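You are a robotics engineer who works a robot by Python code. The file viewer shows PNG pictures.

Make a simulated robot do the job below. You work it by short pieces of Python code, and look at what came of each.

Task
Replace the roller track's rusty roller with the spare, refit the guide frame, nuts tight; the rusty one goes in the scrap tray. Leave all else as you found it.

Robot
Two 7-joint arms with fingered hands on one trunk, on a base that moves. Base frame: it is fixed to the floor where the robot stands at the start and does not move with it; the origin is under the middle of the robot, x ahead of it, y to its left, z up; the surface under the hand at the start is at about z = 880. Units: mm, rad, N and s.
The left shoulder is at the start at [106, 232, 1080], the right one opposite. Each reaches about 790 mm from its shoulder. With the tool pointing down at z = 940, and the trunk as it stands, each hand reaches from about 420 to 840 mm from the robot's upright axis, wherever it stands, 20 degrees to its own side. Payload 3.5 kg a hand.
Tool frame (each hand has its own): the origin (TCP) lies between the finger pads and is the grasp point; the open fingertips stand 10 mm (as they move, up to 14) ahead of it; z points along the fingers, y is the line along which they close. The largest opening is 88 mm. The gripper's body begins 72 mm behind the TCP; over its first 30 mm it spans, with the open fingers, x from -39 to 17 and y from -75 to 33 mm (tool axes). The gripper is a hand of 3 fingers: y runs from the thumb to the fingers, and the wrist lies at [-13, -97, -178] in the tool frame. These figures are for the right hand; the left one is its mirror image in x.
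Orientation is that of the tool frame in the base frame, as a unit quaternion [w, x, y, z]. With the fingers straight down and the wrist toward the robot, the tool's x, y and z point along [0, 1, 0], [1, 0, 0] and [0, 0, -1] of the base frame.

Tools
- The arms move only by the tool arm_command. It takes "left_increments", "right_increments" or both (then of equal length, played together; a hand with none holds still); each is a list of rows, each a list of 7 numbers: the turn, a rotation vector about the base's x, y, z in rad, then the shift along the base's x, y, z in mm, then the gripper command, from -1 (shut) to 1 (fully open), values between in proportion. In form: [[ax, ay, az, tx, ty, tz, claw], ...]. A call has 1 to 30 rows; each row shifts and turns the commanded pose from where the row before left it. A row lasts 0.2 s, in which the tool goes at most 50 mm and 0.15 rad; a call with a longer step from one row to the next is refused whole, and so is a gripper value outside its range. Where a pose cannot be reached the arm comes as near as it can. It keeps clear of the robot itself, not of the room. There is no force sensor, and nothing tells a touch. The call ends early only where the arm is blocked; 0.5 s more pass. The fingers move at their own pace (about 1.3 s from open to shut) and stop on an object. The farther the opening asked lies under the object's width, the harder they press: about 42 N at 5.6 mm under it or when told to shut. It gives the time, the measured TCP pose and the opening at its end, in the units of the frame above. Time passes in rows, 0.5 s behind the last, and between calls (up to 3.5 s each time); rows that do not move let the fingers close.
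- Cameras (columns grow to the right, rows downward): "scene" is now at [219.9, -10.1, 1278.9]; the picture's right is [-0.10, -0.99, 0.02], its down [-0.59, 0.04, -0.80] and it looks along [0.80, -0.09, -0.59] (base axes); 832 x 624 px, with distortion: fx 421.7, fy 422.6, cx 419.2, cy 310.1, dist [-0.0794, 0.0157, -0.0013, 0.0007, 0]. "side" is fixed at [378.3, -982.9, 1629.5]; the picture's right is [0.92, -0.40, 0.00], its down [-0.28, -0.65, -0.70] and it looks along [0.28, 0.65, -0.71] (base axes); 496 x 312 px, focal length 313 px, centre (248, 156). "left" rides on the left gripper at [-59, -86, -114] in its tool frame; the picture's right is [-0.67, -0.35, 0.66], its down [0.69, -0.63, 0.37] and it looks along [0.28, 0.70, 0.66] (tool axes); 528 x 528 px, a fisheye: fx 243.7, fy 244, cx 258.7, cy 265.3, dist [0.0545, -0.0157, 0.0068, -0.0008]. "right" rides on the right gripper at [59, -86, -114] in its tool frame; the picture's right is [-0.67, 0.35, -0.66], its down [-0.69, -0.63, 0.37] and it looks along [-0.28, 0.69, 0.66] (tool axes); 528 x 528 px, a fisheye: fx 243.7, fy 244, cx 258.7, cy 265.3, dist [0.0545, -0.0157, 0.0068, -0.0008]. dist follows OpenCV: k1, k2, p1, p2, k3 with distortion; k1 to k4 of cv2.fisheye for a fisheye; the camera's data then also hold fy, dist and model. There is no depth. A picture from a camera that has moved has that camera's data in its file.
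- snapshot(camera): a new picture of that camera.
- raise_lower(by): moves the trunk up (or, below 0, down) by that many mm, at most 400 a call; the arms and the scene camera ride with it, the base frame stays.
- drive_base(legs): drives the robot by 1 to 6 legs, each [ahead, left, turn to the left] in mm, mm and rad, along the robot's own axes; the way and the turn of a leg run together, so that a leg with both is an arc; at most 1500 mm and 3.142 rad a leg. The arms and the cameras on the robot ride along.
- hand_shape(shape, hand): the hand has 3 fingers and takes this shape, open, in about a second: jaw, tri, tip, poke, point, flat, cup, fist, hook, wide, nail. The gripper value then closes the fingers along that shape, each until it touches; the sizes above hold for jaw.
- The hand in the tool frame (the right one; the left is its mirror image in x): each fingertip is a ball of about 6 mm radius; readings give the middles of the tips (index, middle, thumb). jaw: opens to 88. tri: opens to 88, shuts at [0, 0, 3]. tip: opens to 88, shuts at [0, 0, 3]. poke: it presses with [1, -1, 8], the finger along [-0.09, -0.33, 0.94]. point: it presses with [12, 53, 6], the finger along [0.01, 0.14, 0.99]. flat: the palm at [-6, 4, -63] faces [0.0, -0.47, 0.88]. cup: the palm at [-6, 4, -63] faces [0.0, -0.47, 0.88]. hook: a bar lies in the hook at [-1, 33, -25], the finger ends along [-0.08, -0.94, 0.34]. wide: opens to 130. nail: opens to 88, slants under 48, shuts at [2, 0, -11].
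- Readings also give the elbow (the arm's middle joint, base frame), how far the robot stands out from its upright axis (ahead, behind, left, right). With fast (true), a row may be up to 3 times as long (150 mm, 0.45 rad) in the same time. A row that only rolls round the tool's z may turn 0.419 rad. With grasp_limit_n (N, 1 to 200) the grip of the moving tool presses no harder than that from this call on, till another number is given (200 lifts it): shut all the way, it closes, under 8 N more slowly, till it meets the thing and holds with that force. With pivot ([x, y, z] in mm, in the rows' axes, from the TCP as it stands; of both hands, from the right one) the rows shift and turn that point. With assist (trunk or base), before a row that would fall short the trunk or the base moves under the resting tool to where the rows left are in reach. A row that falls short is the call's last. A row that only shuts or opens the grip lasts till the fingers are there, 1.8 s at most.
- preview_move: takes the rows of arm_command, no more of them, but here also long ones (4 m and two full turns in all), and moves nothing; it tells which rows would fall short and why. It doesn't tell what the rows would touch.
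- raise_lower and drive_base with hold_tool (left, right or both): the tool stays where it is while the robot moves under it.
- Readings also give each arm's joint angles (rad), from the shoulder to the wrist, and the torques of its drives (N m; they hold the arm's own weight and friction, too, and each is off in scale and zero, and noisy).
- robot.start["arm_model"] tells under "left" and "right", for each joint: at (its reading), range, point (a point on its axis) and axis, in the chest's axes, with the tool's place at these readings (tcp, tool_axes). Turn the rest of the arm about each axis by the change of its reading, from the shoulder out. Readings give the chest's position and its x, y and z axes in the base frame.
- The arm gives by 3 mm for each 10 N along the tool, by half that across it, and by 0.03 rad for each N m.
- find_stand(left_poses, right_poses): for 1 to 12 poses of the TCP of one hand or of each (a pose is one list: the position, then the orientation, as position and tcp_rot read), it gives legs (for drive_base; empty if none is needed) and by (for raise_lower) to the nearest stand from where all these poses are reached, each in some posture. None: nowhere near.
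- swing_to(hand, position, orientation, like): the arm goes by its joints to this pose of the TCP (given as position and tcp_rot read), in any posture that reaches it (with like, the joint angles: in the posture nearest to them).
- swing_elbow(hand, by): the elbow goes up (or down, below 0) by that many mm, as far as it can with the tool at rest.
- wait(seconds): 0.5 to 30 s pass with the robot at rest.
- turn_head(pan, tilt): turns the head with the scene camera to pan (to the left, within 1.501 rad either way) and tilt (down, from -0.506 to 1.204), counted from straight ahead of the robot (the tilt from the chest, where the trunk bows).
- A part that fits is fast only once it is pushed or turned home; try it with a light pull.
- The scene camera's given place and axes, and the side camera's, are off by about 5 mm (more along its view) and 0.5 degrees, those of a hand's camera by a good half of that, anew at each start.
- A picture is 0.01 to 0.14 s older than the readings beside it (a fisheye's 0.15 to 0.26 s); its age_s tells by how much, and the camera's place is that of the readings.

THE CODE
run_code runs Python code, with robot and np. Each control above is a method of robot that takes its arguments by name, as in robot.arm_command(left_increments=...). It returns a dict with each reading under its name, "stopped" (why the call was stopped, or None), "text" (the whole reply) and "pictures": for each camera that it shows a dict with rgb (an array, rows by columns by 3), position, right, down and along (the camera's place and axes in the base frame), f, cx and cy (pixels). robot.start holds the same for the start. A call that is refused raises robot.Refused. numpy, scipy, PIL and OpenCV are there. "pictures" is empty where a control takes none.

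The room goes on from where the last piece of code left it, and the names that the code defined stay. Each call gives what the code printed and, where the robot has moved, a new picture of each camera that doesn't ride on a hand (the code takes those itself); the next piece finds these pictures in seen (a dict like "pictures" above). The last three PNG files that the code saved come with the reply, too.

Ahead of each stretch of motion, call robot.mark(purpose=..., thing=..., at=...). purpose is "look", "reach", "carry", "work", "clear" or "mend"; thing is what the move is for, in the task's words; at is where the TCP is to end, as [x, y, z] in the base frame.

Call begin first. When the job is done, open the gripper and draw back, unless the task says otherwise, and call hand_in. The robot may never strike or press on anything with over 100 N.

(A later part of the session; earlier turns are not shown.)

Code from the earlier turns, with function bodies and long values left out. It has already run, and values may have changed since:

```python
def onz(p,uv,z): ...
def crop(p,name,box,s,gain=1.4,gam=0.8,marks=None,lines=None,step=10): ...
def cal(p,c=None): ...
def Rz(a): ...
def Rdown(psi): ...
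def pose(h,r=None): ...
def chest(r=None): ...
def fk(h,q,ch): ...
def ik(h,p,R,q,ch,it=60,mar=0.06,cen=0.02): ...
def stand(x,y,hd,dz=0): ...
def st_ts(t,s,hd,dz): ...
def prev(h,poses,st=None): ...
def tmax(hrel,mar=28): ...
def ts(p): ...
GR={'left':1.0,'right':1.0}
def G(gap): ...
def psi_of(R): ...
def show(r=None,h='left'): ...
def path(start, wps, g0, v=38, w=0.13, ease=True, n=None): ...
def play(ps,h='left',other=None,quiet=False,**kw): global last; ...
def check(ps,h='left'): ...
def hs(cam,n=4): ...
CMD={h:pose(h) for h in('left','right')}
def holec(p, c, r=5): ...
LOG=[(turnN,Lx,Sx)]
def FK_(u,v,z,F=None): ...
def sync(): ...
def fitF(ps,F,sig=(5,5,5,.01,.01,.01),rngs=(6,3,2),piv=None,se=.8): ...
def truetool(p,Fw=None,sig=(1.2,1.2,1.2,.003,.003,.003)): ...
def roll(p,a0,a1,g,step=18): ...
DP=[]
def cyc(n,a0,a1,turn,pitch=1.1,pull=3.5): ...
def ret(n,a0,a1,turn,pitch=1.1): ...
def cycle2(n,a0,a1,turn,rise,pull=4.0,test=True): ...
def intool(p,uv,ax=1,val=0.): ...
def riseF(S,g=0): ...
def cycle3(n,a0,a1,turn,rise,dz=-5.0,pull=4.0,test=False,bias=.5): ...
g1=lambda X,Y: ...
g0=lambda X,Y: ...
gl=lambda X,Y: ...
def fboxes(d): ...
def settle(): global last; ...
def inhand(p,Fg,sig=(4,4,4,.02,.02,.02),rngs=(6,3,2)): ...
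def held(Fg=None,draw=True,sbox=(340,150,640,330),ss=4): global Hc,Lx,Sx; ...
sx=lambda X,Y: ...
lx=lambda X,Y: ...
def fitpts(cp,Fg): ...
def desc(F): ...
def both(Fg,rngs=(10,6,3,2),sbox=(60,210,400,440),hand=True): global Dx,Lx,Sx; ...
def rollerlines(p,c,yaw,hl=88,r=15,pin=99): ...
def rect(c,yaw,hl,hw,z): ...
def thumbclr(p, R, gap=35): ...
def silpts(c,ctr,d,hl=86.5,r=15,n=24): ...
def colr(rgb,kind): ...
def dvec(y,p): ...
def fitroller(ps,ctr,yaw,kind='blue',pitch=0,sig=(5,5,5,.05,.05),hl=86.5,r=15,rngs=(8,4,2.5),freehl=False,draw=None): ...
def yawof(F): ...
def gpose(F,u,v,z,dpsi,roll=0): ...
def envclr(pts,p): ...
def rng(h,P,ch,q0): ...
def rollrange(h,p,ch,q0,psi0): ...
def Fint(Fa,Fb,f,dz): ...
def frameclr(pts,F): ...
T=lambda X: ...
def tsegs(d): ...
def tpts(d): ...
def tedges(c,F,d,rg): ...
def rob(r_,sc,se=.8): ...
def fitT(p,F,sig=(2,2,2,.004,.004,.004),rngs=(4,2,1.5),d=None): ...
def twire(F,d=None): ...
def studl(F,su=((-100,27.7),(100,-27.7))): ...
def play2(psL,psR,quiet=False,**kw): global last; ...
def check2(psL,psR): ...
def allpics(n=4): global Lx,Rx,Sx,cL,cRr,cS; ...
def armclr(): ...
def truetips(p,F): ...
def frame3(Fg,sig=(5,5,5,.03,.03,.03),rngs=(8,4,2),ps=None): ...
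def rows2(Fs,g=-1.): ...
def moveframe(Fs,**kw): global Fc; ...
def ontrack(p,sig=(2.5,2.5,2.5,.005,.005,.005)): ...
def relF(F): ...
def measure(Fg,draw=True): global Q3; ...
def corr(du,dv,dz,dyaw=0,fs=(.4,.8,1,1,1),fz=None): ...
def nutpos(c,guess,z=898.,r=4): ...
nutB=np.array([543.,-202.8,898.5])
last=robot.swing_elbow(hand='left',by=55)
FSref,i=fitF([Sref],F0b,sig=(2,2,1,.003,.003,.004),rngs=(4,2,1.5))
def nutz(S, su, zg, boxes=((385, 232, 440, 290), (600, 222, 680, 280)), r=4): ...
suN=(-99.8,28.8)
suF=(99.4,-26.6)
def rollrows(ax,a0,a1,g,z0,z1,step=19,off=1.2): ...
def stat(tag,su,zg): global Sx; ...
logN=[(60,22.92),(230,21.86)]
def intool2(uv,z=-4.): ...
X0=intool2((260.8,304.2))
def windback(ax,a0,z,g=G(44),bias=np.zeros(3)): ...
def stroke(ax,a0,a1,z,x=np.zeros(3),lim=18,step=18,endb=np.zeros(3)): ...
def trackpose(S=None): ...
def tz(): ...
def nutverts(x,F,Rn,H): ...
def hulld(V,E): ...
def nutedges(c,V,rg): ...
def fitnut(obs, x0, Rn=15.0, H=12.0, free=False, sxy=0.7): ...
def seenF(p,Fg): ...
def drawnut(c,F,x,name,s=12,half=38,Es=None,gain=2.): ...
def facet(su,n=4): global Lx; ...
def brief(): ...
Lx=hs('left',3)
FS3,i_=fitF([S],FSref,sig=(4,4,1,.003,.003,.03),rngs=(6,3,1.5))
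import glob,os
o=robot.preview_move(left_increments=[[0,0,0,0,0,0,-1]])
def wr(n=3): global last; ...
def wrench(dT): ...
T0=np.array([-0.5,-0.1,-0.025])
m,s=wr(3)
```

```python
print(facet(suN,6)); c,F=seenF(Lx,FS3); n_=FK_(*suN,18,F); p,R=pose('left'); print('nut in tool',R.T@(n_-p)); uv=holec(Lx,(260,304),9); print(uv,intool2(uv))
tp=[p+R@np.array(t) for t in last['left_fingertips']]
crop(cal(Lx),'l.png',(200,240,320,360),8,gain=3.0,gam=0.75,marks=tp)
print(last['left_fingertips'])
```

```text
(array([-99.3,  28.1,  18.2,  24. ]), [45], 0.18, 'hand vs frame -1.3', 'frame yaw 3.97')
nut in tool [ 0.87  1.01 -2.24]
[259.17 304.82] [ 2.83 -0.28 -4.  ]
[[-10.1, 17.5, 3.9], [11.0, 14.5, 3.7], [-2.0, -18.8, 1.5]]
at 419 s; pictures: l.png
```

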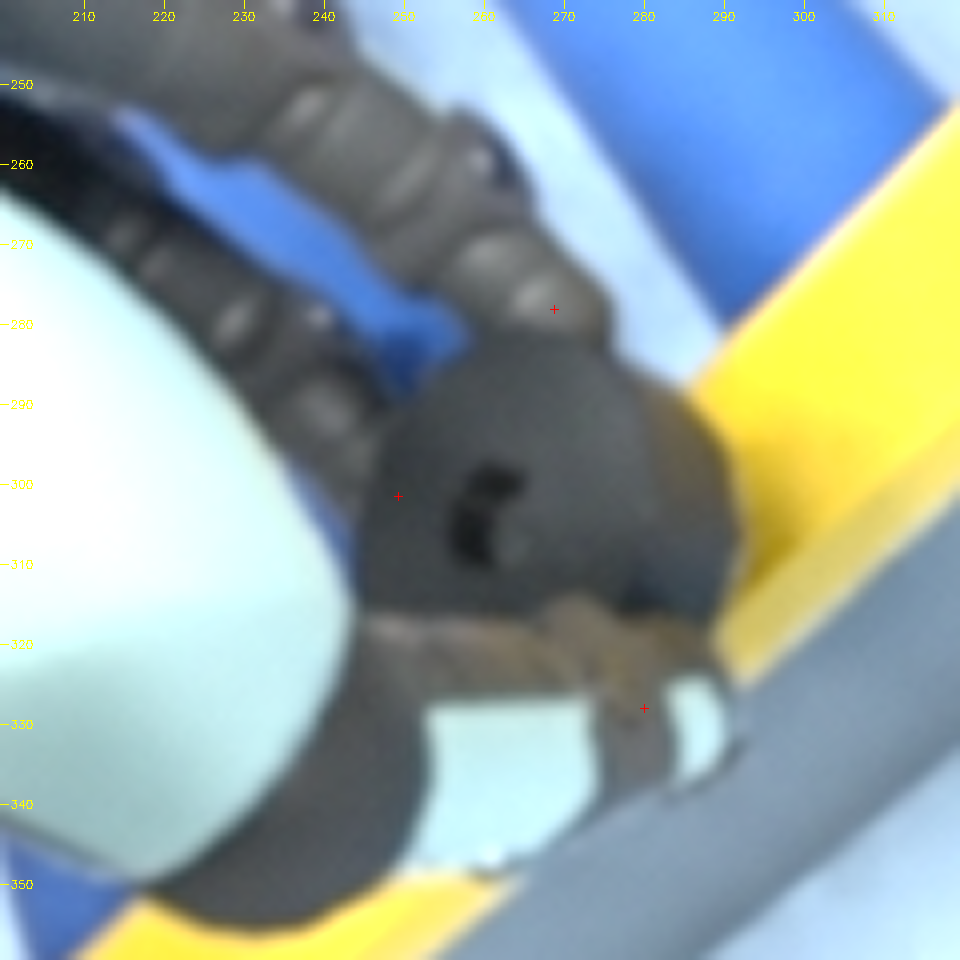

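```python
p,R=CMD['left']; ax=p+R@[1.4,0,0]
rows=[(ax-Rdown(a)@[1.4,0,0],Rdown(a),-1.) for a in (-3,-13,-23,-28)]
play(rows,grasp_limit_n=18)
print(brief(),wrench(np.array(last['left_joint torques'][4:])-T0)); print(facet(suN,5)); print(trackpose())
c,F=seenF(Lx,FS3); n_=FK_(*suN,18,F); p,R=pose('left'); print('nut in tool',R.T@(n_-p))
tp=[p+R@np.array(t) for t in last['left_fingertips']]
crop(cal(Lx),'l.png',(200,240,320,360),8,gain=3.0,gam=0.75,marks=tp)
```

```text
t 420.0 left p [592.5 -63.1 949.1] psi -27.2 dp [ 0.62 -1.56  0.3 ] dr [0.26 0.02 0.83] gap 21.3 stop None
   tips [[-5.5, 16.6, 2.7], [9.1, 15.4, 2.5], [-7.1, -18.4, 2.2]] q [1.922, 1.279, -1.477, 2.147, 1.593, -1.419, 1.724] elb [494.3, 278.2, 1167.0] tq [15.95, 4.81, 6.28, -3.09, -0.79, -0.71, -0.48] chest [89.2, -30.8, 1067.4]
('dp', array([ 0.6, -1.6,  0.3]), 'lag 0.83', [-5.5, 9.1, -7.1], 21.3, [-0.79, -0.71, -0.48]) [3.53 0.13 0.44]
(array([-99.6,  28.8,  18.5,  19.8]), [35], 0.24, 'hand vs frame -30.7', 'frame yaw 3.52')
(array([2.8, 0.5, 0. ]), np.float64(0.43), array([-2.5,  2.6]))
nut in tool [ 2.27 -0.78 -2.73]
at 420 s; pictures: scene, side, l.png
```

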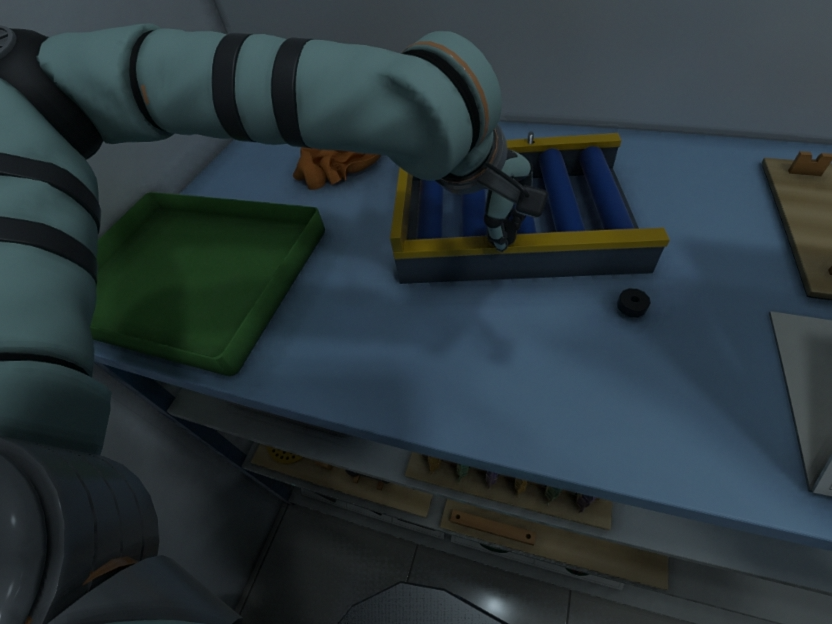

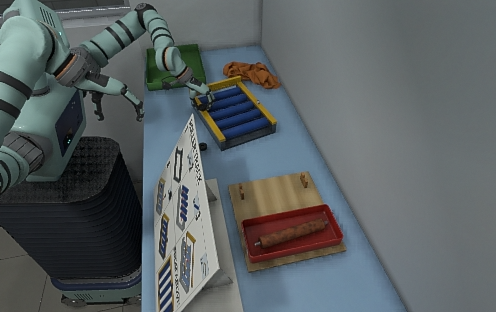

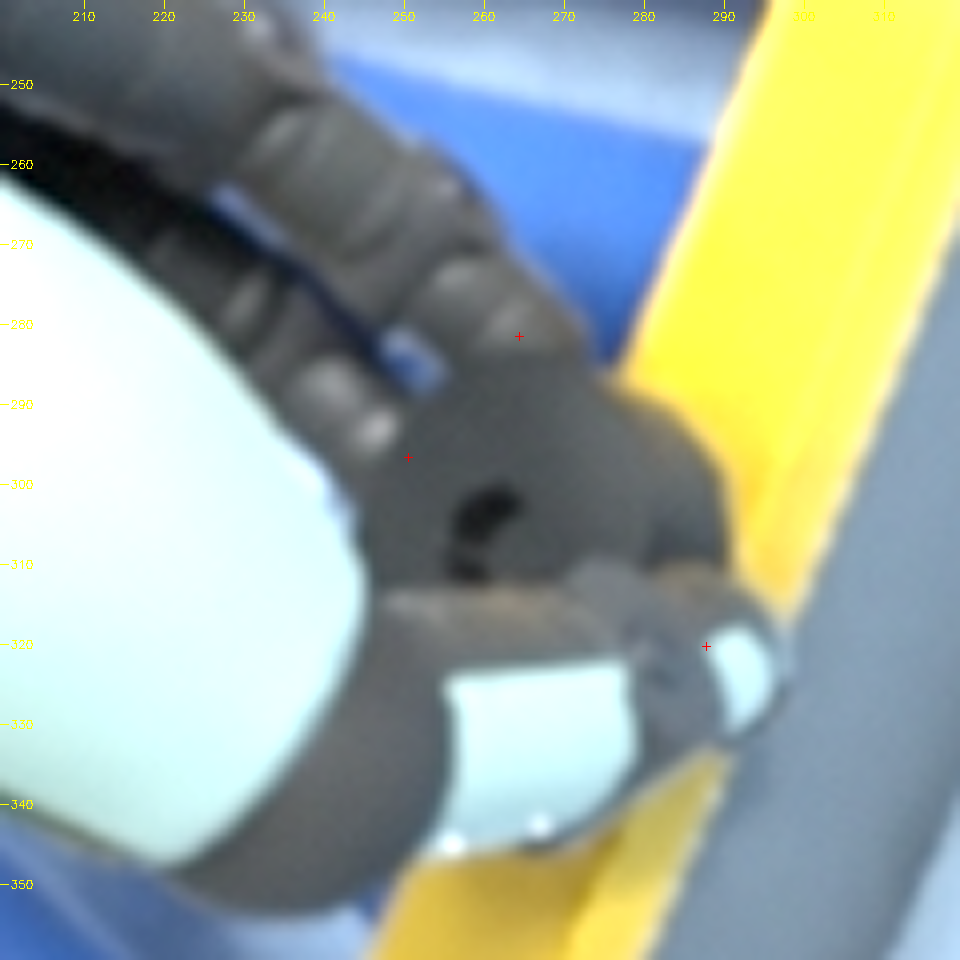

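```python
p,R=CMD['left']; ax=p+R@[1.4,0,0]
rows=[(ax-Rdown(a)@[1.4,0,0],Rdown(a),-1.) for a in (-33,-39)]
play(rows,grasp_limit_n=18)
print(brief(),wrench(np.array(last['left_joint torques'][4:])-T0)); print(facet(suN,6)); print(trackpose())
c,F=seenF(Lx,FS3); n_=FK_(*suN,18,F); p,R=pose('left'); print('nut in tool',R.T@(n_-p))
r=fitnut([(c,F)],np.array([suN[0],suN[1],18.]),15.32,12.9,sxy=.4); drawnut(c,F,r[0],'f1.png',gain=3)
```

```text
t 420.9 left p [589.1 -64.5 949.3] psi -38.6 dp [-2.55 -3.1   0.5 ] dr [0.16 0.2  0.44] gap 20.9 stop None
   tips [[-3.9, 9.3, 1.1], [8.5, 17.4, 3.2], [-1.0, -16.5, 2.2]] q [1.871, 1.319, -1.447, 2.135, 1.59, -1.258, 1.431] elb [492.4, 293.7, 1162.3] tq [15.8, 7.46, 5.93, -6.07, -1.77, -1.85, -0.35] chest [87.3, -31.3, 1068.8]
('dp', array([-2.6, -3.1,  0.5]), 'lag 0.44', [-3.9, 8.5, -1.0], 20.9, [-1.77, -1.85, -0.35]) [9.68 2.37 0.08]
(array([-99.6,  29.3,  18.3,  27.8]), [23], 0.21, 'hand vs frame -41.5', 'frame yaw 2.92')
(array([ 5.6,  5. , -0.1]), np.float64(-1.18), array([-4.8,  4.6]))
nut in tool [13.   -0.53 -3.57]
at 421 s; pictures: scene, side, f1.png
```

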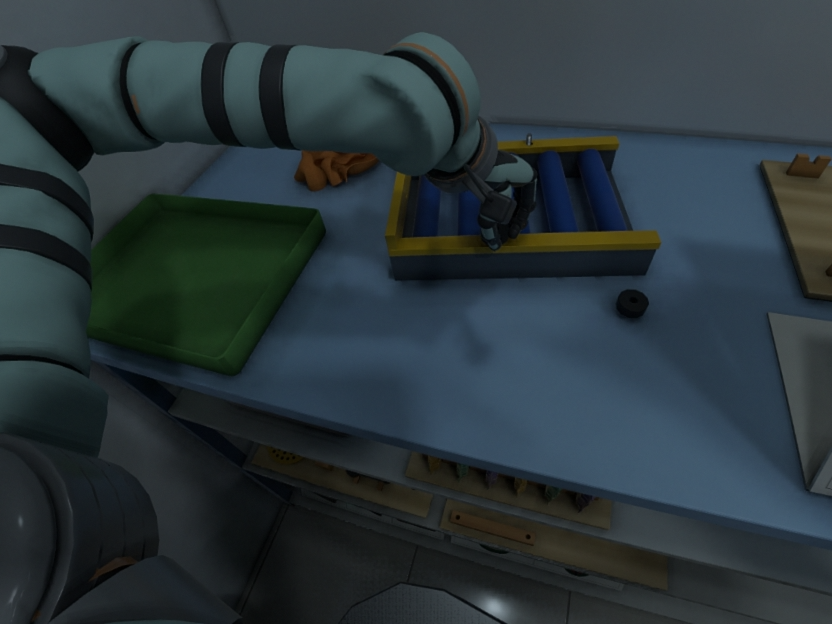

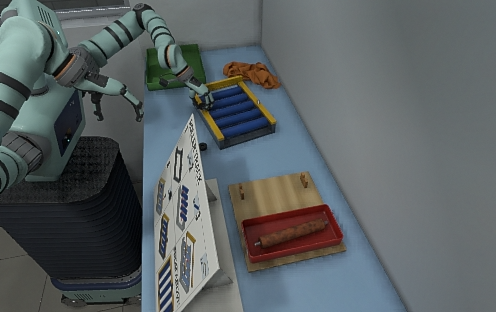

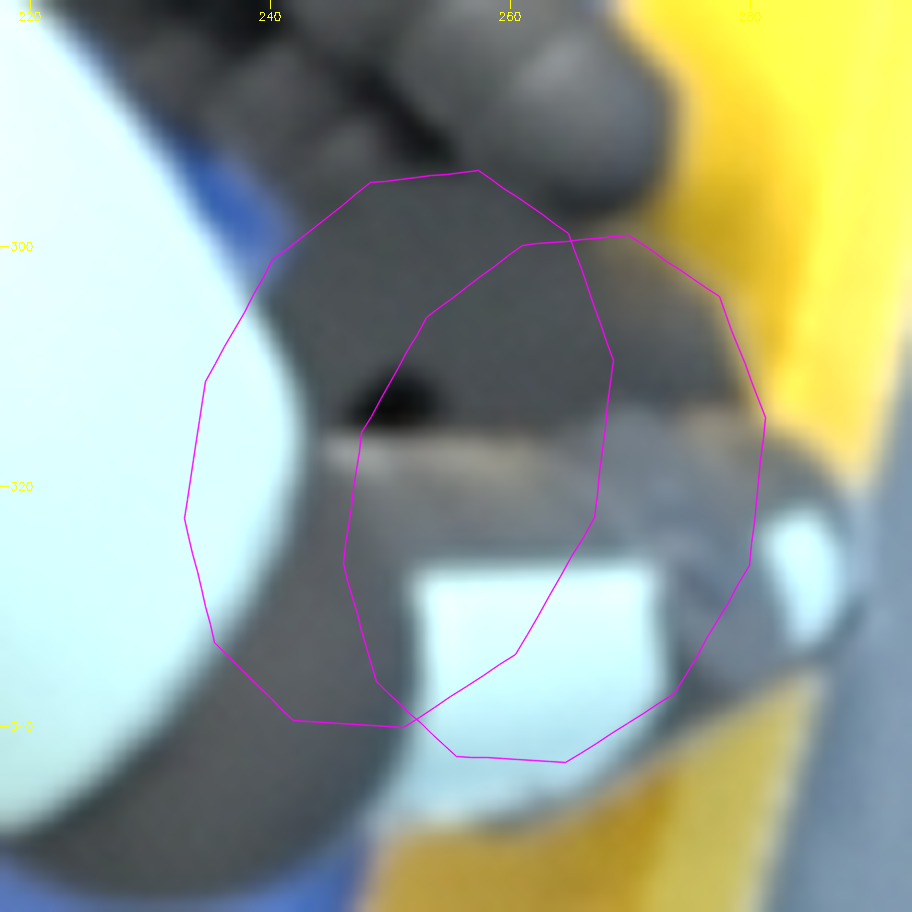

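```python
p,R=CMD['left']
robot.mark(purpose='clear',thing='near nut',at=[float(p[0]),float(p[1]),975.])
play([(p,R,G(46)),(p+[0,0,3],R,G(46)),(p+[0,0,14],R,G(46)),(p+[0,0,24],R,G(46)),(p+[0,0,24],R,G(46))])
S=hs('scene',4); print(trackpose(S)); FS3,i_=fitF([S],FSref,sig=(8,8,1,.003,.003,.04),rngs=(9,6,3,1.5)); print(FS3[0],yawof(FS3),i_['n'],i_['med'])
Lx=hs('left',6); c,F=seenF(Lx,FS3); r=fitnut([(c,F)],np.array([suN[0],suN[1],18.]),15.32,12.9,sxy=.4); print(r[:3]); drawnut(c,F,r[0],'f1.png',gain=3)
```

```text
t 423.3 left p [591.9 -61.5 973. ] psi -38.8 dp [ 0.25 -0.1   0.2 ] dr [0.16 0.2  0.18] gap 45.3 stop None
   tips [[-5.0, 29.6, 3.2], [9.1, 29.3, 3.7], [-0.8, -29.7, 2.0]] q [1.915, 1.339, -1.426, 2.114, 1.679, -1.288, 1.386] elb [486.1, 295.6, 1171.1] tq [15.75, 3.22, 6.25, -3.0, -0.31, 0.33, 0.0] chest [88.4, -28.6, 1069.7]
(array([ 6. ,  4.9, -0.2]), np.float64(-1.28), array([-3.5,  5. ]))
[699.24 -76.82 935.27] 2.254679545041101 [205] 0.12024856514938836
(array([-99.55,  28.7 ,  18.34,  23.37,  15.32,  12.9 ]), [77], 0.13)
at 423 s; pictures: scene, side, f1.png
```

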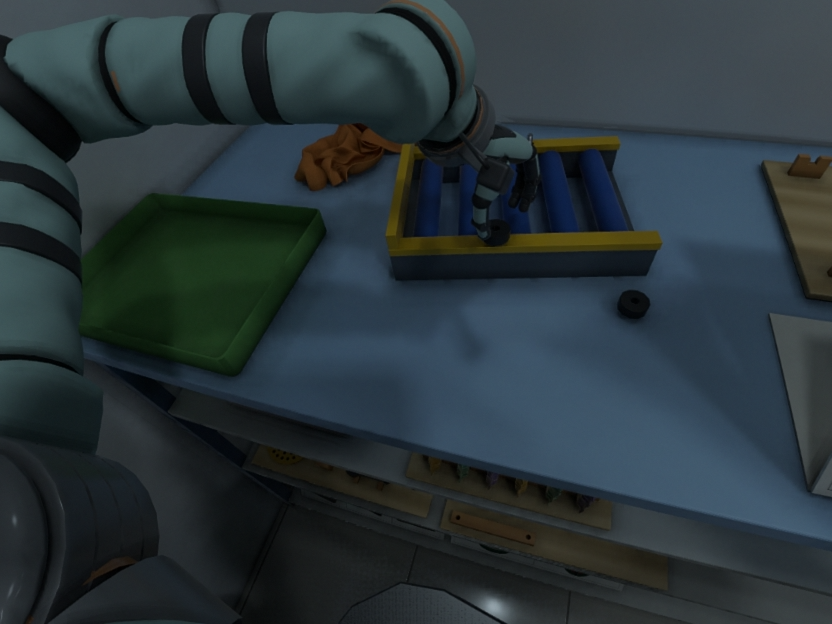

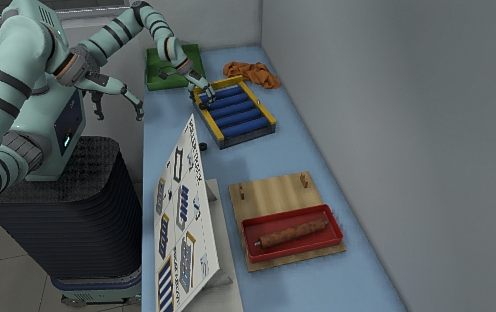

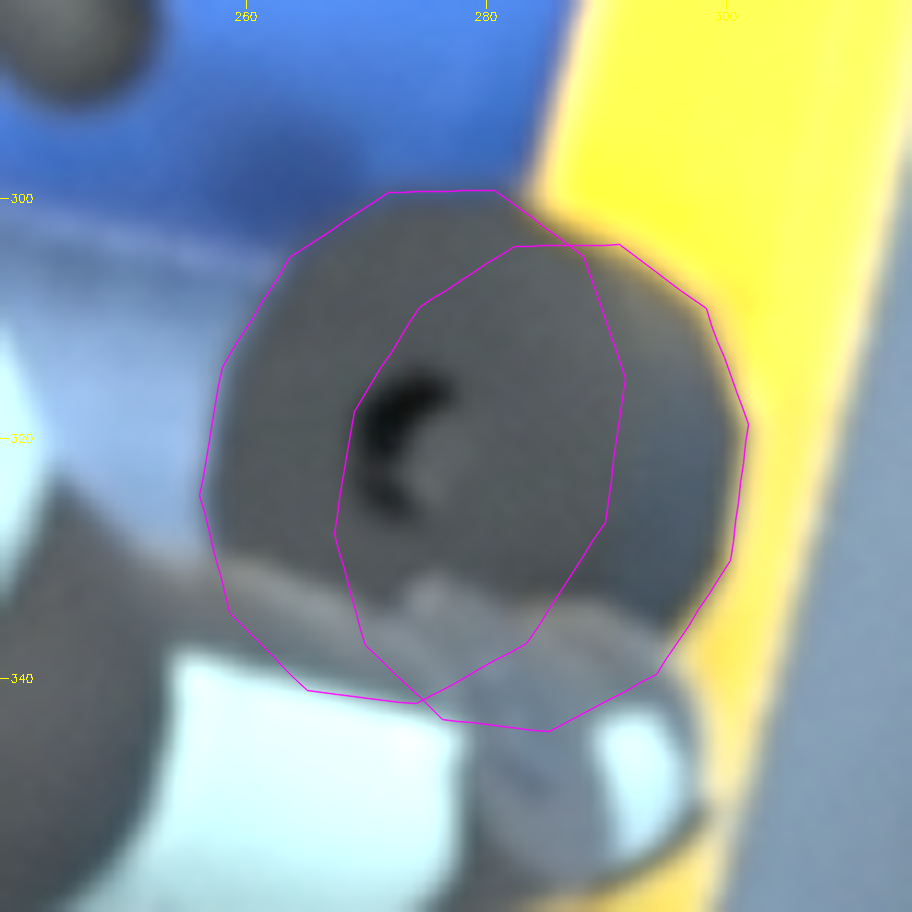

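```python
nb,uv=nutpos(cal(S),nutB,898.5,5); print(nb)
nb=np.array([544.3,-203.0,898.5]); R80=Rdown(-80); off=R80@[1.4,0,0]
wps=[(np.array([565,-130,972.]),Rdown(-62),G(44)),(np.array([547,-195,948.])-off,Rdown(-78),G(44)),(np.array([nb[0],nb[1],922.])-off,R80,G(44))]
ps=path(CMD['left'],wps,GR['left'],v=28,w=0.13)
print(len(ps),check(ps))
q,e,pts=ik('left',ps[-1][0]-[0,0,28],R80,last['left_joint angles'],chest(),80,cen=0); print(e,ts(pts[3]),envclr(pts,ps[-1][0]))
robot.mark(purpose='reach',thing='far nut on the bench',at=[544.3,-203.0,894.5])
play(ps+[ps[-1]],grasp_limit_n=13); armclr()
Lx=hs('left',4); c=cal(Lx); n_,uv=nutpos(c,nb,898.5,6); p,R=pose('left'); print('nut',n_,uv,'in tool',R.T@(n_-p))
crop(c,'l.png',(190,220,380,410),4.5,marks=[n_])
```

```text
[ 544.32 -201.71  898.5 ]
9 None
0.00014099897481833985 [ 490.  271. 1104.] (np.float64(289.15517908164264), np.float64(20.908132930226657), np.float64(154.2420273248379))
t 425.5 left p [ 542.1 -205.   923.8] psi -79.7 dp [-0.82 -1.76  1.8 ] dr [0.33 0.14 0.33] gap 43.9 stop None
   tips [[-4.7, 28.3, 2.8], [8.8, 28.0, 2.4], [-0.6, -28.6, 1.7]] q [1.787, 0.906, -1.342, 1.806, 1.773, -1.044, 0.62] elb [528.1, 182.0, 1119.1] tq [19.56, 4.84, 6.82, -1.35, -0.16, 0.63, 0.02] chest [88.7, -29.1, 1069.7]
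left elbow [ 488.  272. 1119.] wall,bench,card [288.  54. 150.]
right elbow [ 149. -505. 1246.] wall,bench,card [809. 293. 131.]
nut [ 541.85 -202.01  898.5 ] [291.17 315.34] in tool [ 0.33 -2.83 25.32]
at 426 s; pictures: scene, side, l.png
```

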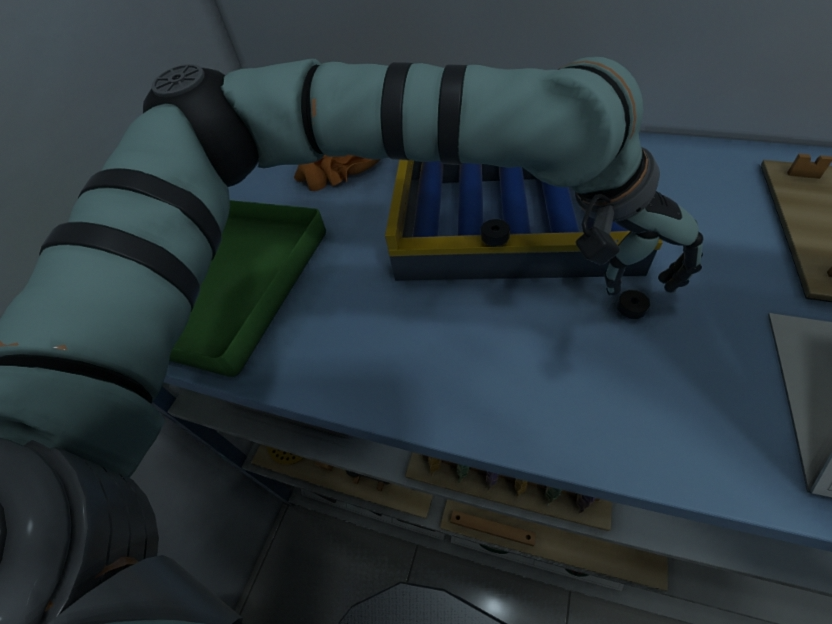

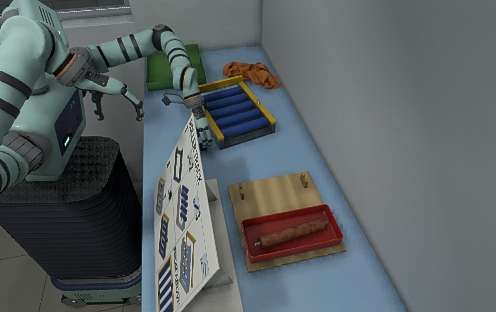

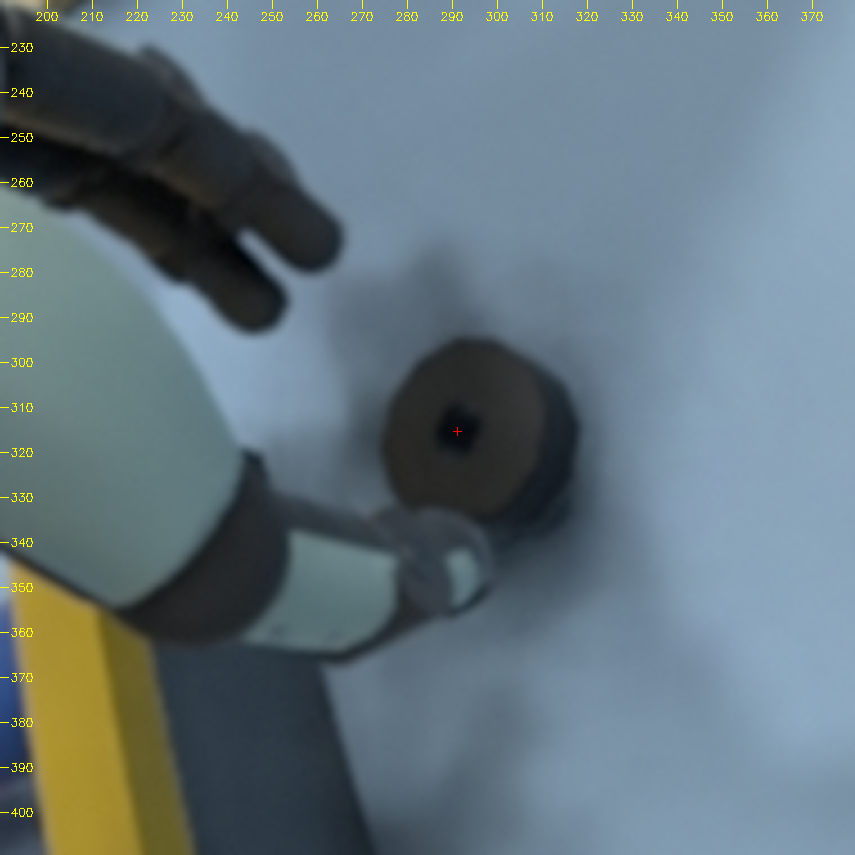

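```python
p,R=CMD['left']; q=p+R@[-0.6,-1.2,0]; q[2]=894.5
ps=path(CMD['left'],[(q,R,G(44))],GR['left'],v=10,n=4)
play(ps+[ps[-1]]); armclr()
Lx=hs('left',4); uv=holec(Lx,(260,304),9); print(uv,intool2(uv)-X0)
c=cal(Lx); p,R=pose('left'); Fi=(np.array([p[0],p[1],880.5]),np.eye(3)); n_=onz(c,uv,898.5)
r=fitnut([(c,Fi)],np.array([n_[0]-p[0],n_[1]-p[1],18.]),15.32,12.9,sxy=3); print(r[:3], R.T@(Fi[0]+r[0][:3]-p))
crop(c,'l.png',(190,220,380,410),4.5,marks=[n_])
```

```text
t 426.6 left p [ 542.8 -202.6  895.9] psi -79.7 dp [ 0.68 -0.43  1.4 ] dr [0.33 0.14 0.33] gap 43.9 stop None
   tips [[-4.7, 28.3, 2.8], [8.8, 28.0, 2.4], [-0.6, -28.6, 1.7]] q [1.733, 0.897, -1.356, 1.815, 1.695, -1.004, 0.623] elb [528.5, 185.3, 1102.3] tq [19.92, 4.87, 6.7, -0.88, -0.15, 0.53, 0.05] chest [88.8, -29.1, 1069.7]
left elbow [ 489.  274. 1103.] wall,bench,card [286.  27. 161.]
right elbow [ 149. -505. 1246.] wall,bench,card [809. 293. 131.]
[267.14 305.36] [-3.54 -3.95  0.  ]
(array([ 1.08,  0.15, 13.72, 11.59, 15.32, 12.9 ]), [108], 0.23) [1.09 0.06 1.68]
at 427 s; pictures: scene, side, l.png
```

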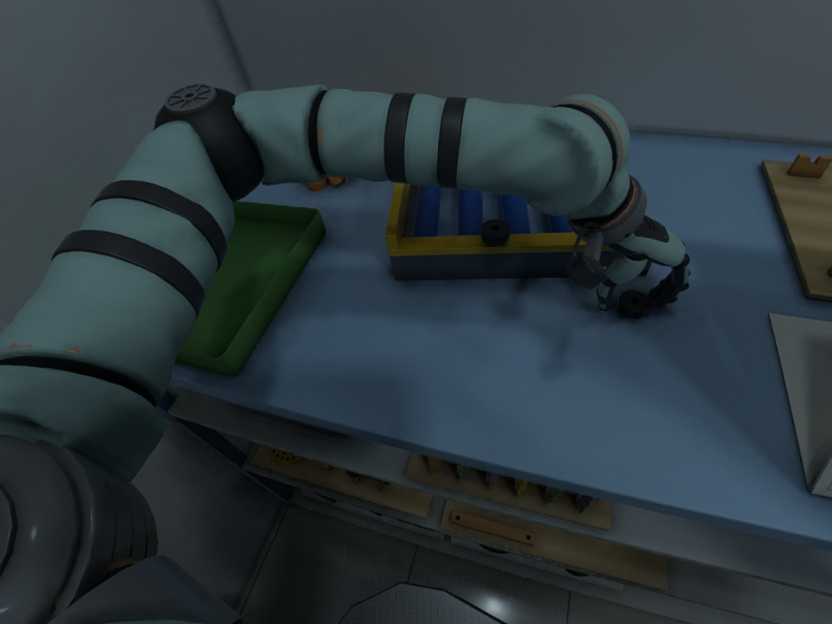

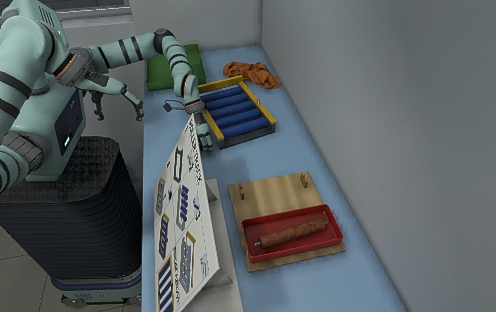

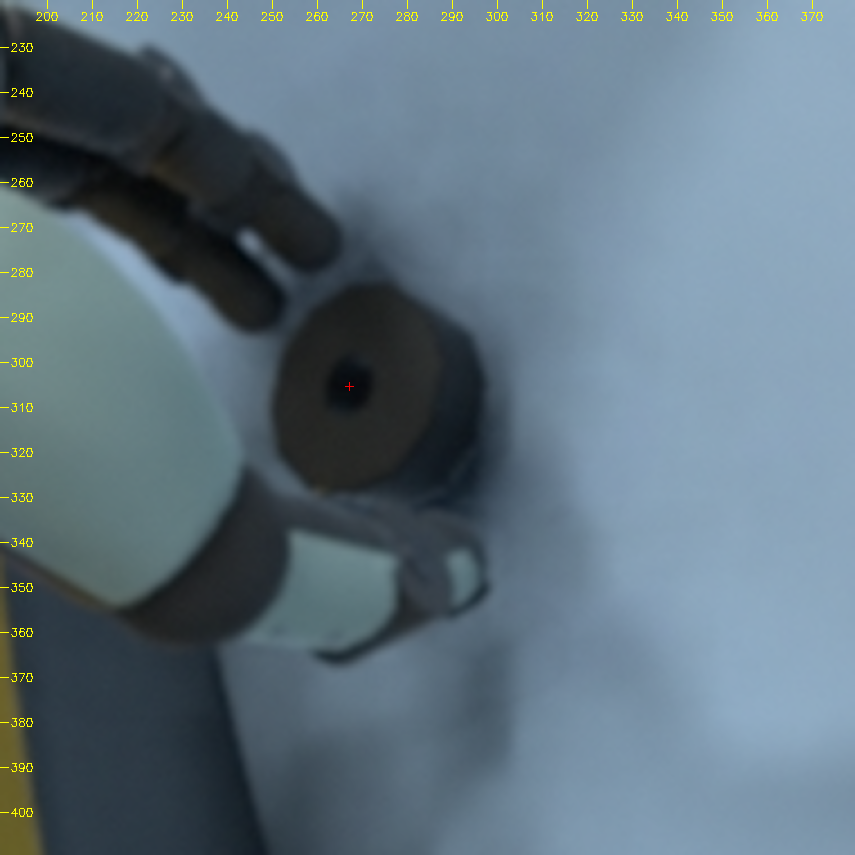

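```python
for nm in ('Lrel',):
    Lq=globals()[nm]; cq=cal(Lq); pq,Rq_=Lq['tool']; uvq=holec(Lq,(260,304),9); Fi=(np.array([pq[0],pq[1],880.5]),np.eye(3)); nq=onz(cq,uvq,898.5)
    rq=fitnut([(cq,Fi)],np.array([nq[0]-pq[0],nq[1]-pq[1],18.]),15.32,12.9,sxy=3); print(nm,pq,uvq,rq[:3], Rq_.T@(Fi[0]+rq[0][:3]-pq))
S=hs('scene',4); F_,i_=fitF([S],FS3,sig=(2,2,1,.003,.003,.01),rngs=(3,1.5)); nS,_=nutpos(cal(S),nb,898.5,5); print('scene frame',F_[0],yawof(F_),'nut',nS)
tt,RR,i_=truetool(Lx,F_,sig=(3,3,3,.003,.003,.003)); print('true tool',tt,i_['n'],i_['med'],'nut in tool',RR.T@(nS-tt))
cS_=cal(S); tp=[p+R@np.array(t) for t in last['left_fingertips']]
crop(cS_,'a.png',(585,260,695,330),9,gain=2.6,marks=tp+[nS])
```

```text
Lrel [ 529.8 -127.8  894.4] [266.86 297.6 ] (array([-2.9 , -2.85, 18.87, 15.46, 15.32, 12.9 ]), [96], 0.23) [-3.38  2.26 -4.97]
scene frame [699.56 -76.72 935.05] 2.351329992442436 nut [ 544.47 -201.78  898.5 ]
true tool [ 545.2  -202.52  899.62] [53] 0.12757620213038137 nut in tool [-0.59 -0.85  1.13]
at 427 s; pictures: a.png
```

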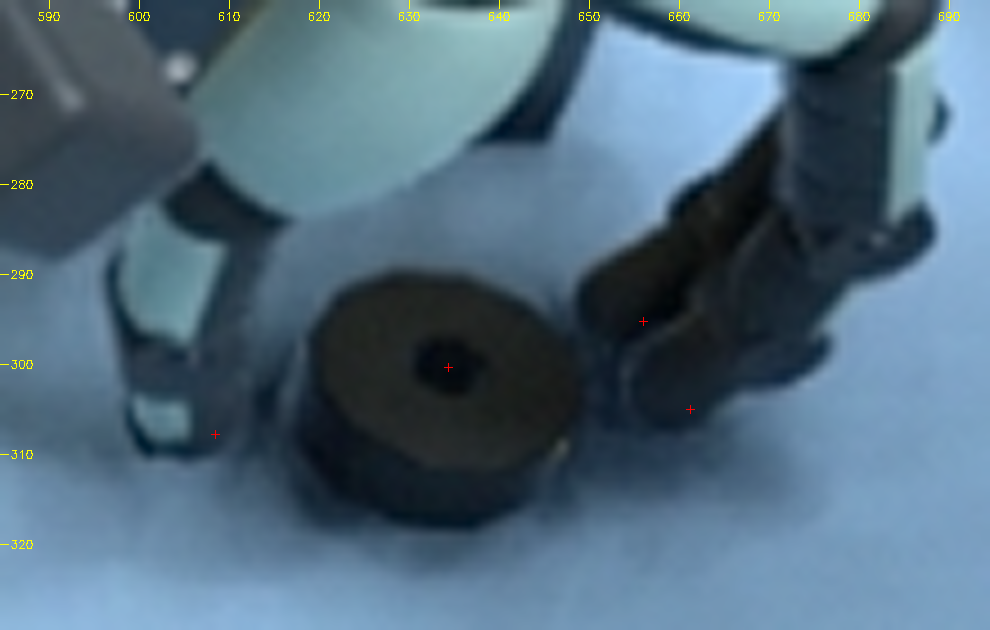

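```python
p,R=CMD['left']; q=p+R@[-0.7,0,0]; q[2]-=5.0
play([((p+q)/2,R,G(44)),(q,R,G(44)),(q,R,-1.)],grasp_limit_n=13)
Lx=hs('left',4); uv=holec(Lx,(260,304),9); print(uv,intool2(uv)-X0)
c=cal(Lx); p,R=pose('left'); Fi=(np.array([p[0],p[1],880.5]),np.eye(3)); n_=onz(c,uv,p[2]+4)
r=fitnut([(c,Fi)],np.array([n_[0]-p[0],n_[1]-p[1],p[2]+4-880.5]),15.32,12.9,sxy=3); print(r[:3], R.T@(Fi[0]+r[0][:3]-p)); armclr()
drawnut(c,Fi,r[0],'f1.png',gain=3)
```

```text
t 428.6 left p [ 541.7 -202.   889.7] psi -79.6 dp [0.27 0.29 0.2 ] dr [0.22 0.13 0.44] gap 27.4 stop None
   tips [[-4.5, 19.1, 2.6], [9.5, 16.6, 2.8], [0.1, -21.4, 1.7]] q [1.721, 0.894, -1.36, 1.815, 1.677, -0.995, 0.625] elb [529.4, 184.3, 1097.9] tq [19.82, 4.85, 6.71, -1.25, -0.08, 0.34, 0.03] chest [88.6, -29.1, 1069.7]
[258.5  303.09] [1.12 1.88 0.  ]
(array([ 3.67, -0.07, 16.51, 15.  , 15.32, 12.9 ]), [66], 0.17) [ 3.58  0.71 -7.32]
left elbow [ 490.  275. 1100.] wall,bench,card [285.  21. 163.]
right elbow [ 149. -505. 1246.] wall,bench,card [809. 293. 131.]
at 429 s; pictures: scene, side, f1.png
```

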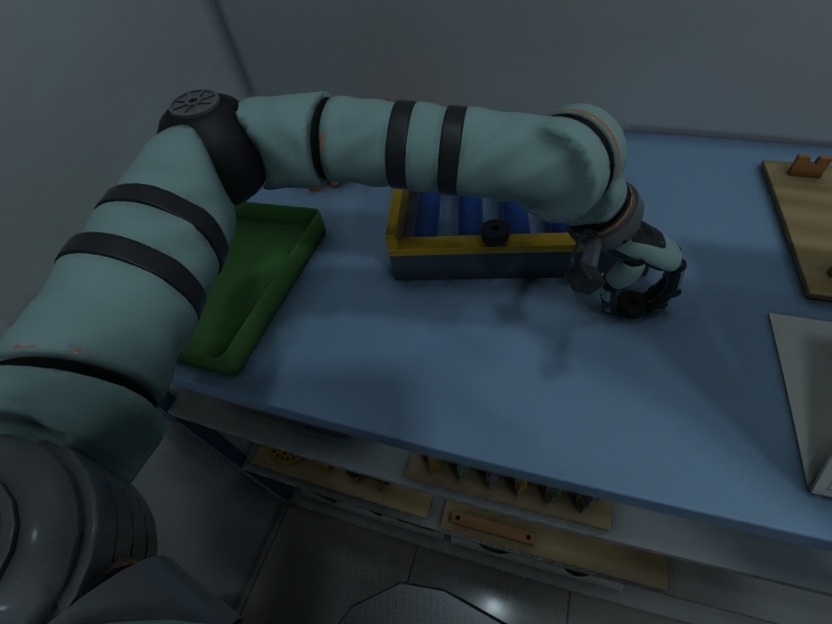

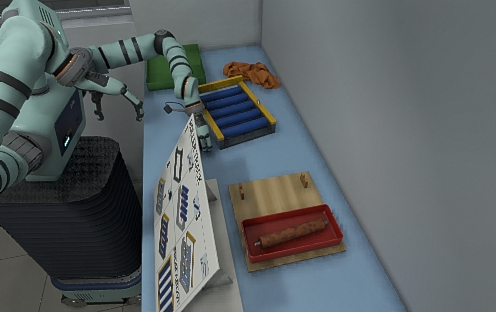

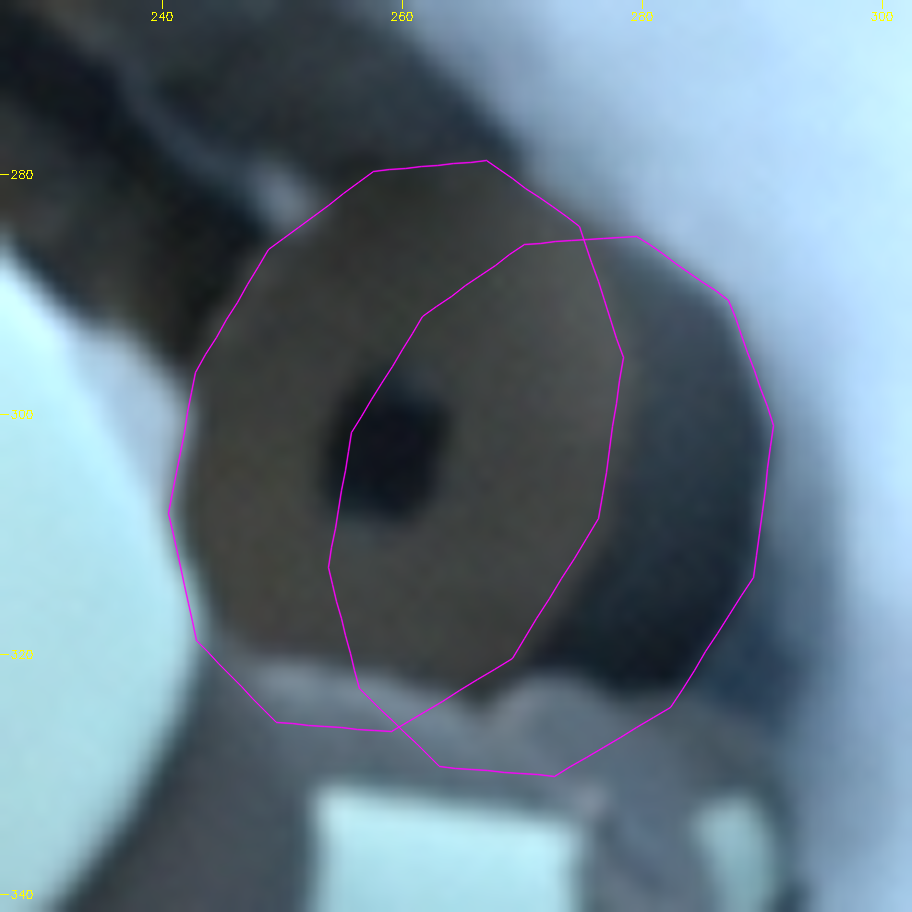

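```python
FS3=F_; pF=FK_(*suF,18,FS3); print(pF)
q0=np.array(last['left_joint angles'])
for (t_,s_,rel) in [(48,-6,-11),(46,-20,-26),(46,-40,-27),(46,-60,-29),(46,-100,-30)]:
    S_=st_ts(t_,s_,rel-10.2,0); rr=rollrange('left',pF,stand(*S_[:3]),q0,-40)
    print((t_,s_,rel),'tmax %.0f'%tmax(rel),None if rr is None else (rr[0],rr[-1],min(r[1] for r in rr),min(r[2] for r in rr)))
    poses=[(pF+[0,0,40],Rdown(-40))]+[(pF,Rdown(a)) for a in (-40,-70,-90,-100,-110,-40,20,50,60,70,80)]
    print('   ',prev('left',poses,S_))
    chn=stand(*S_[:3]); t2,_,pts,_=fk('right',last['right_joint angles'],chn); print('    right',ts(t2),ts(pts[3]),np.round(envclr(pts,t2)))
```

```text
[799.96 -99.29 953.01]
(48, -6, -11) tmax 73 ((-70, 1067, 60), (40, 1106, 79), 1064, 57)
    ([4, 5, 6, 7, 9, 10, 11, 12], 'row 4: the arm is stretched; short by 1.0 mm and 0.209 rad; no clear p')
    right [ 392. -300. 1204.] [ 153. -508. 1242.] [812. 289. 127.]
(46, -20, -26) tmax 53 ((-100, 1058, 51), (80, 1122, 79), 1049, 42)
    ([], '')
    right [ 302. -393. 1204.] [  17. -532. 1242.] [832. 345. 204.]
(46, -40, -27) tmax 52 ((-110, 1103, 78), (80, 1142, 79), 1048, 41)
    ([], '')
    right [ 296. -418. 1204.] [   9. -551. 1242.] [852. 349. 210.]
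(46, -60, -29) tmax 51 ((-110, 1078, 66), (90, 1151, 79), 1047, 40)
    ([], '')
    right [ 282. -446. 1204.] [  -9. -570. 1242.] [871. 356. 221.]
(46, -100, -30) tmax 50 ((-110, 1089, 71), (90, 1167, 79), 1048, 41)
    ([], '')
    right [ 275. -490. 1204.] [ -18. -609. 1242.] [911. 360. 227.]
at 429 s; pictures: scene, side
```

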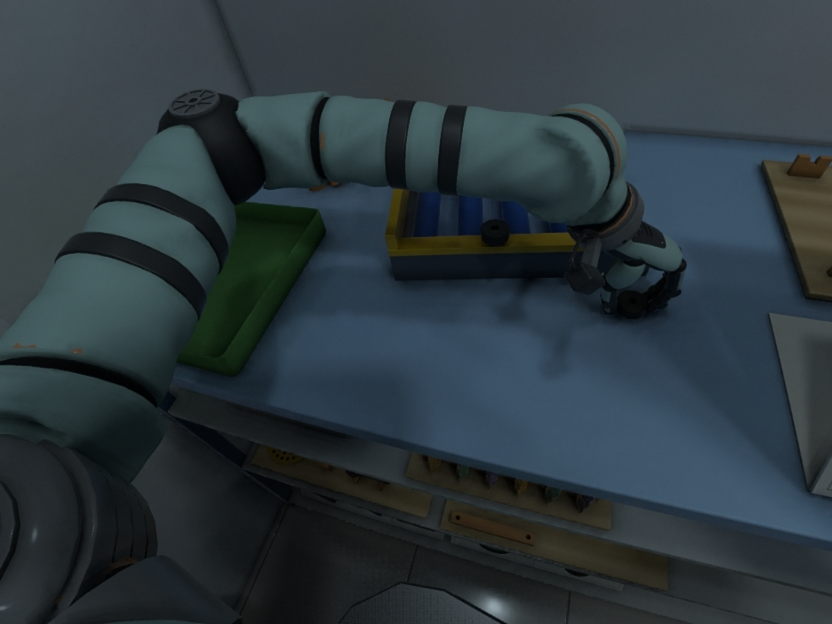

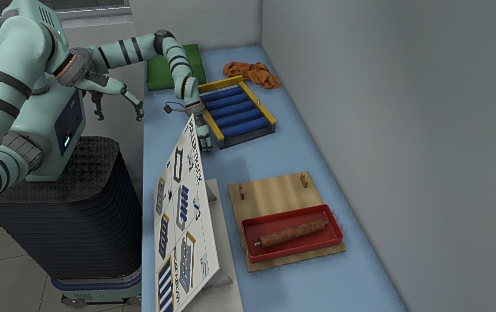

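```python
p,R=CMD['left']
robot.mark(purpose='carry',thing='far nut to the far stud',at=[800.,-99.,955.])
wps=[(p+[0,0,22],R,-1.),(np.array([552,-196,965.]),Rdown(-78),-1.),(np.array([610,-172,998.]),Rdown(-70),-1.),(np.array([755,-112,1000.]),Rdown(-55),-1.)]
ps=path(CMD['left'],wps,-1.,v=28,w=0.13); print(len(ps),check(ps))
play(ps,grasp_limit_n=13); armclr()
Lx=hs('left',2); print(holec(Lx,(260,304),9))
x,y,h0=last['robot x, y, heading']; S_=st_ts(46,-40,-27-10.2,0); disp=np.array([S_[0]-x,S_[1]-y,0]); dh=np.radians(S_[2])-h0
leg=Rz(-(h0+dh/2))@disp*(dh/2)/np.sin(dh/2); print(leg,dh)
if last['left_finger_gap']>22 and not last['stopped']:
    last=robot.drive_base(legs=[[float(leg[0]),float(leg[1]),float(dh)]],hold_tool='left')
    print(last['stopped'],last['robot x, y, heading'],ts(np.array([*last['robot x, y, heading'][:2],0])))
    for h in('left','right'): CMD[h]=pose(h)
    show(); armclr()
    Lx=hs('left',2); print(holec(Lx,(260,304),9)); crop(cal(Lx),'l.png',(100,150,430,480),2.6)
```

```text
13 None
t 431.7 left p [ 754.2 -110.6  998.4] psi -55.0 dp [-0.8  1.4 -1.6] dr [-0.03  0.11  0.02] gap 25.3 stop None
   tips [[-5.0, 17.6, 3.4], [9.5, 16.6, 2.8], [0.5, -19.3, 1.1]] q [1.824, 0.97, -1.258, 1.169, 2.037, -1.253, 0.377] elb [523.7, 198.1, 1132.3] tq [22.57, 5.07, 6.13, -1.39, -0.1, 0.69, 0.06] chest [91.0, -29.3, 1069.0]
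left elbow [ 484.  288. 1135.] wall,bench,card [272. 106. 327.]
right elbow [ 151. -504. 1246.] wall,bench,card [808. 291. 129.]
[258.53 300.52]
[  8.61 -32.22   0.  ] -0.2772624817418906
None [33.1, -43.4, -0.649] [ 40. -37.   0.]
t 434.6 left p [ 754.3 -108.4  998.3] psi -54.8 dp [0. 0. 0.] dr [0. 0. 0.] gap 25.3 stop None
   tips [[-5.0, 17.6, 3.4], [9.5, 16.6, 2.8], [0.5, -19.3, 1.1]] q [1.651, 1.557, -1.23, 1.515, 2.087, -1.206, 0.386] elb [527.8, 202.9, 1146.9] tq [14.86, 4.43, 6.73, -2.6, 0.02, 0.5, -0.02] chest [74.2, -72.0, 1069.5]
left elbow [ 485.  294. 1146.] wall,bench,card [266. 101. 327.]
right elbow [   7. -546. 1246.] wall,bench,card [847. 352. 213.]
[258.59 300.58]
at 435 s; pictures: scene, side, l.png
```

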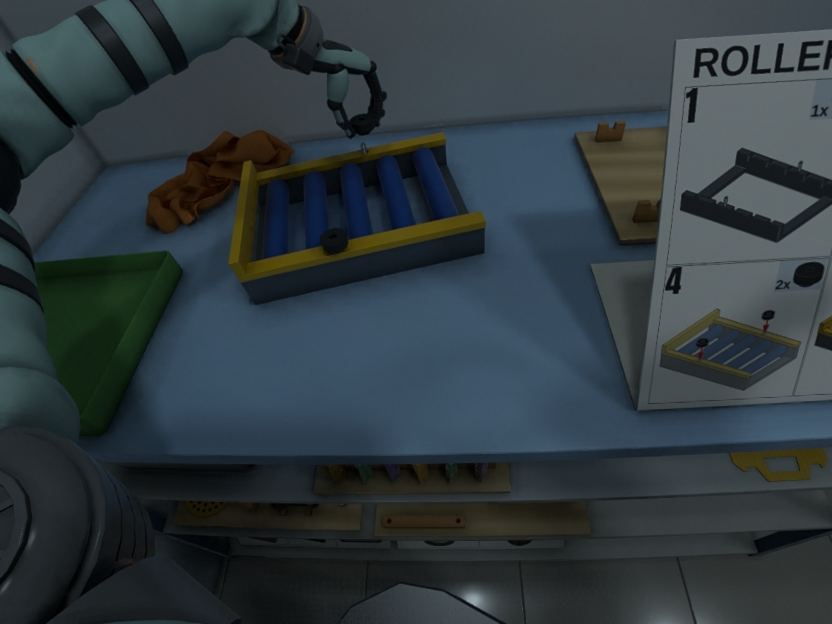

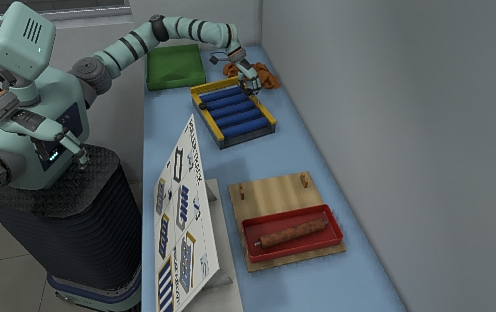

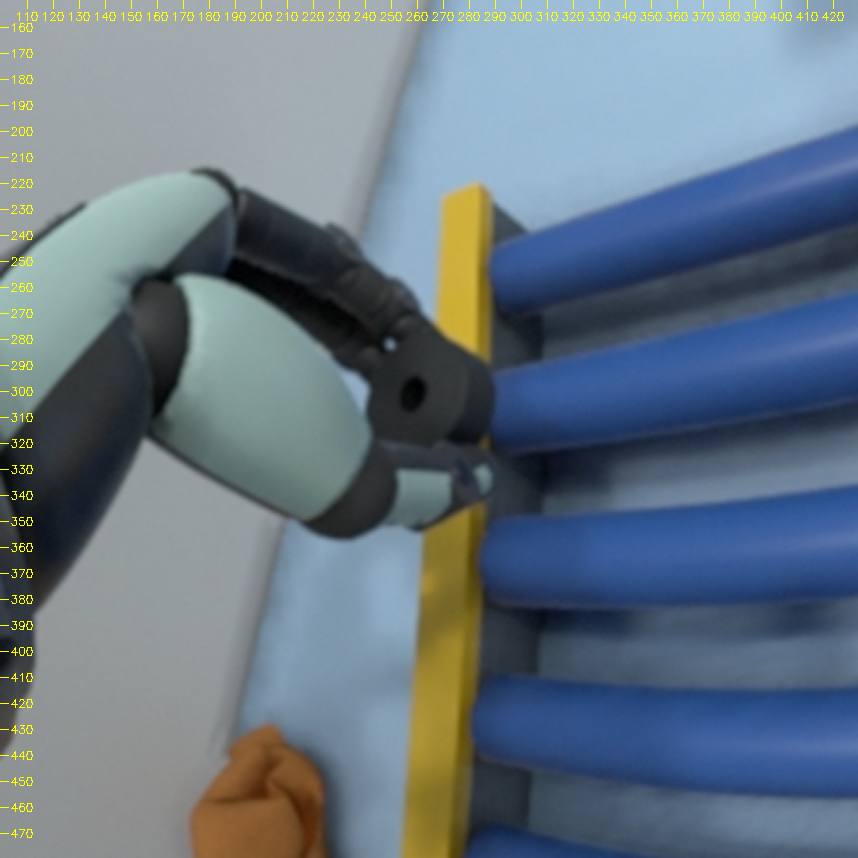

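```python
Sref=hs('scene',6); FSref,i_=fitF([Sref],FS3,sig=(6,6,3,.005,.005,.02),rngs=(8,5,3,1.5)); print('scene',FSref[0],yawof(FSref),i_['n'],i_['med'])
Lx=hs('left',6); FLx,i_=fitF([Lx],FSref,sig=(6,6,4,.005,.005,.01),rngs=(8,5,3,1.5)); print('hand',FLx[0],yawof(FLx),i_['n'],i_['med'])
print('stud scene',FK_(*suF,13.5,FSref),'hand',FK_(*suF,13.5,FLx))
cS_=cal(Sref); p,R=pose('left')
crop(cS_,'a.png',(325,100,405,170),12,gain=2.6,marks=[FK_(*suF,13.5,FSref),FK_(*suF,0,FSref),p+R@[1.6,0,-6]])
c=cal(Lx); Ft=(p,R@np.diag([1,-1,-1.])); r=fitnut([(c,Ft)],np.array([1.5,0.,6.]),15.32,12.9,sxy=3); print(r[:3]); drawnut(c,Ft,r[0],'f1.png',gain=3)
```

```text
scene [699.61 -76.7  935.19] 2.277242513529784 [247] 0.11729014881211709
hand [697.82 -77.12 936.15] 2.4634710761218743 [111] 0.15424408082271823
stud scene [799.98 -99.37 948.7 ] hand [798.24 -99.43 949.83]
(array([-0.09, -0.86,  8.32,  2.99, 15.32, 12.9 ]), [55], 0.14)
at 435 s; pictures: a.png, f1.png
```

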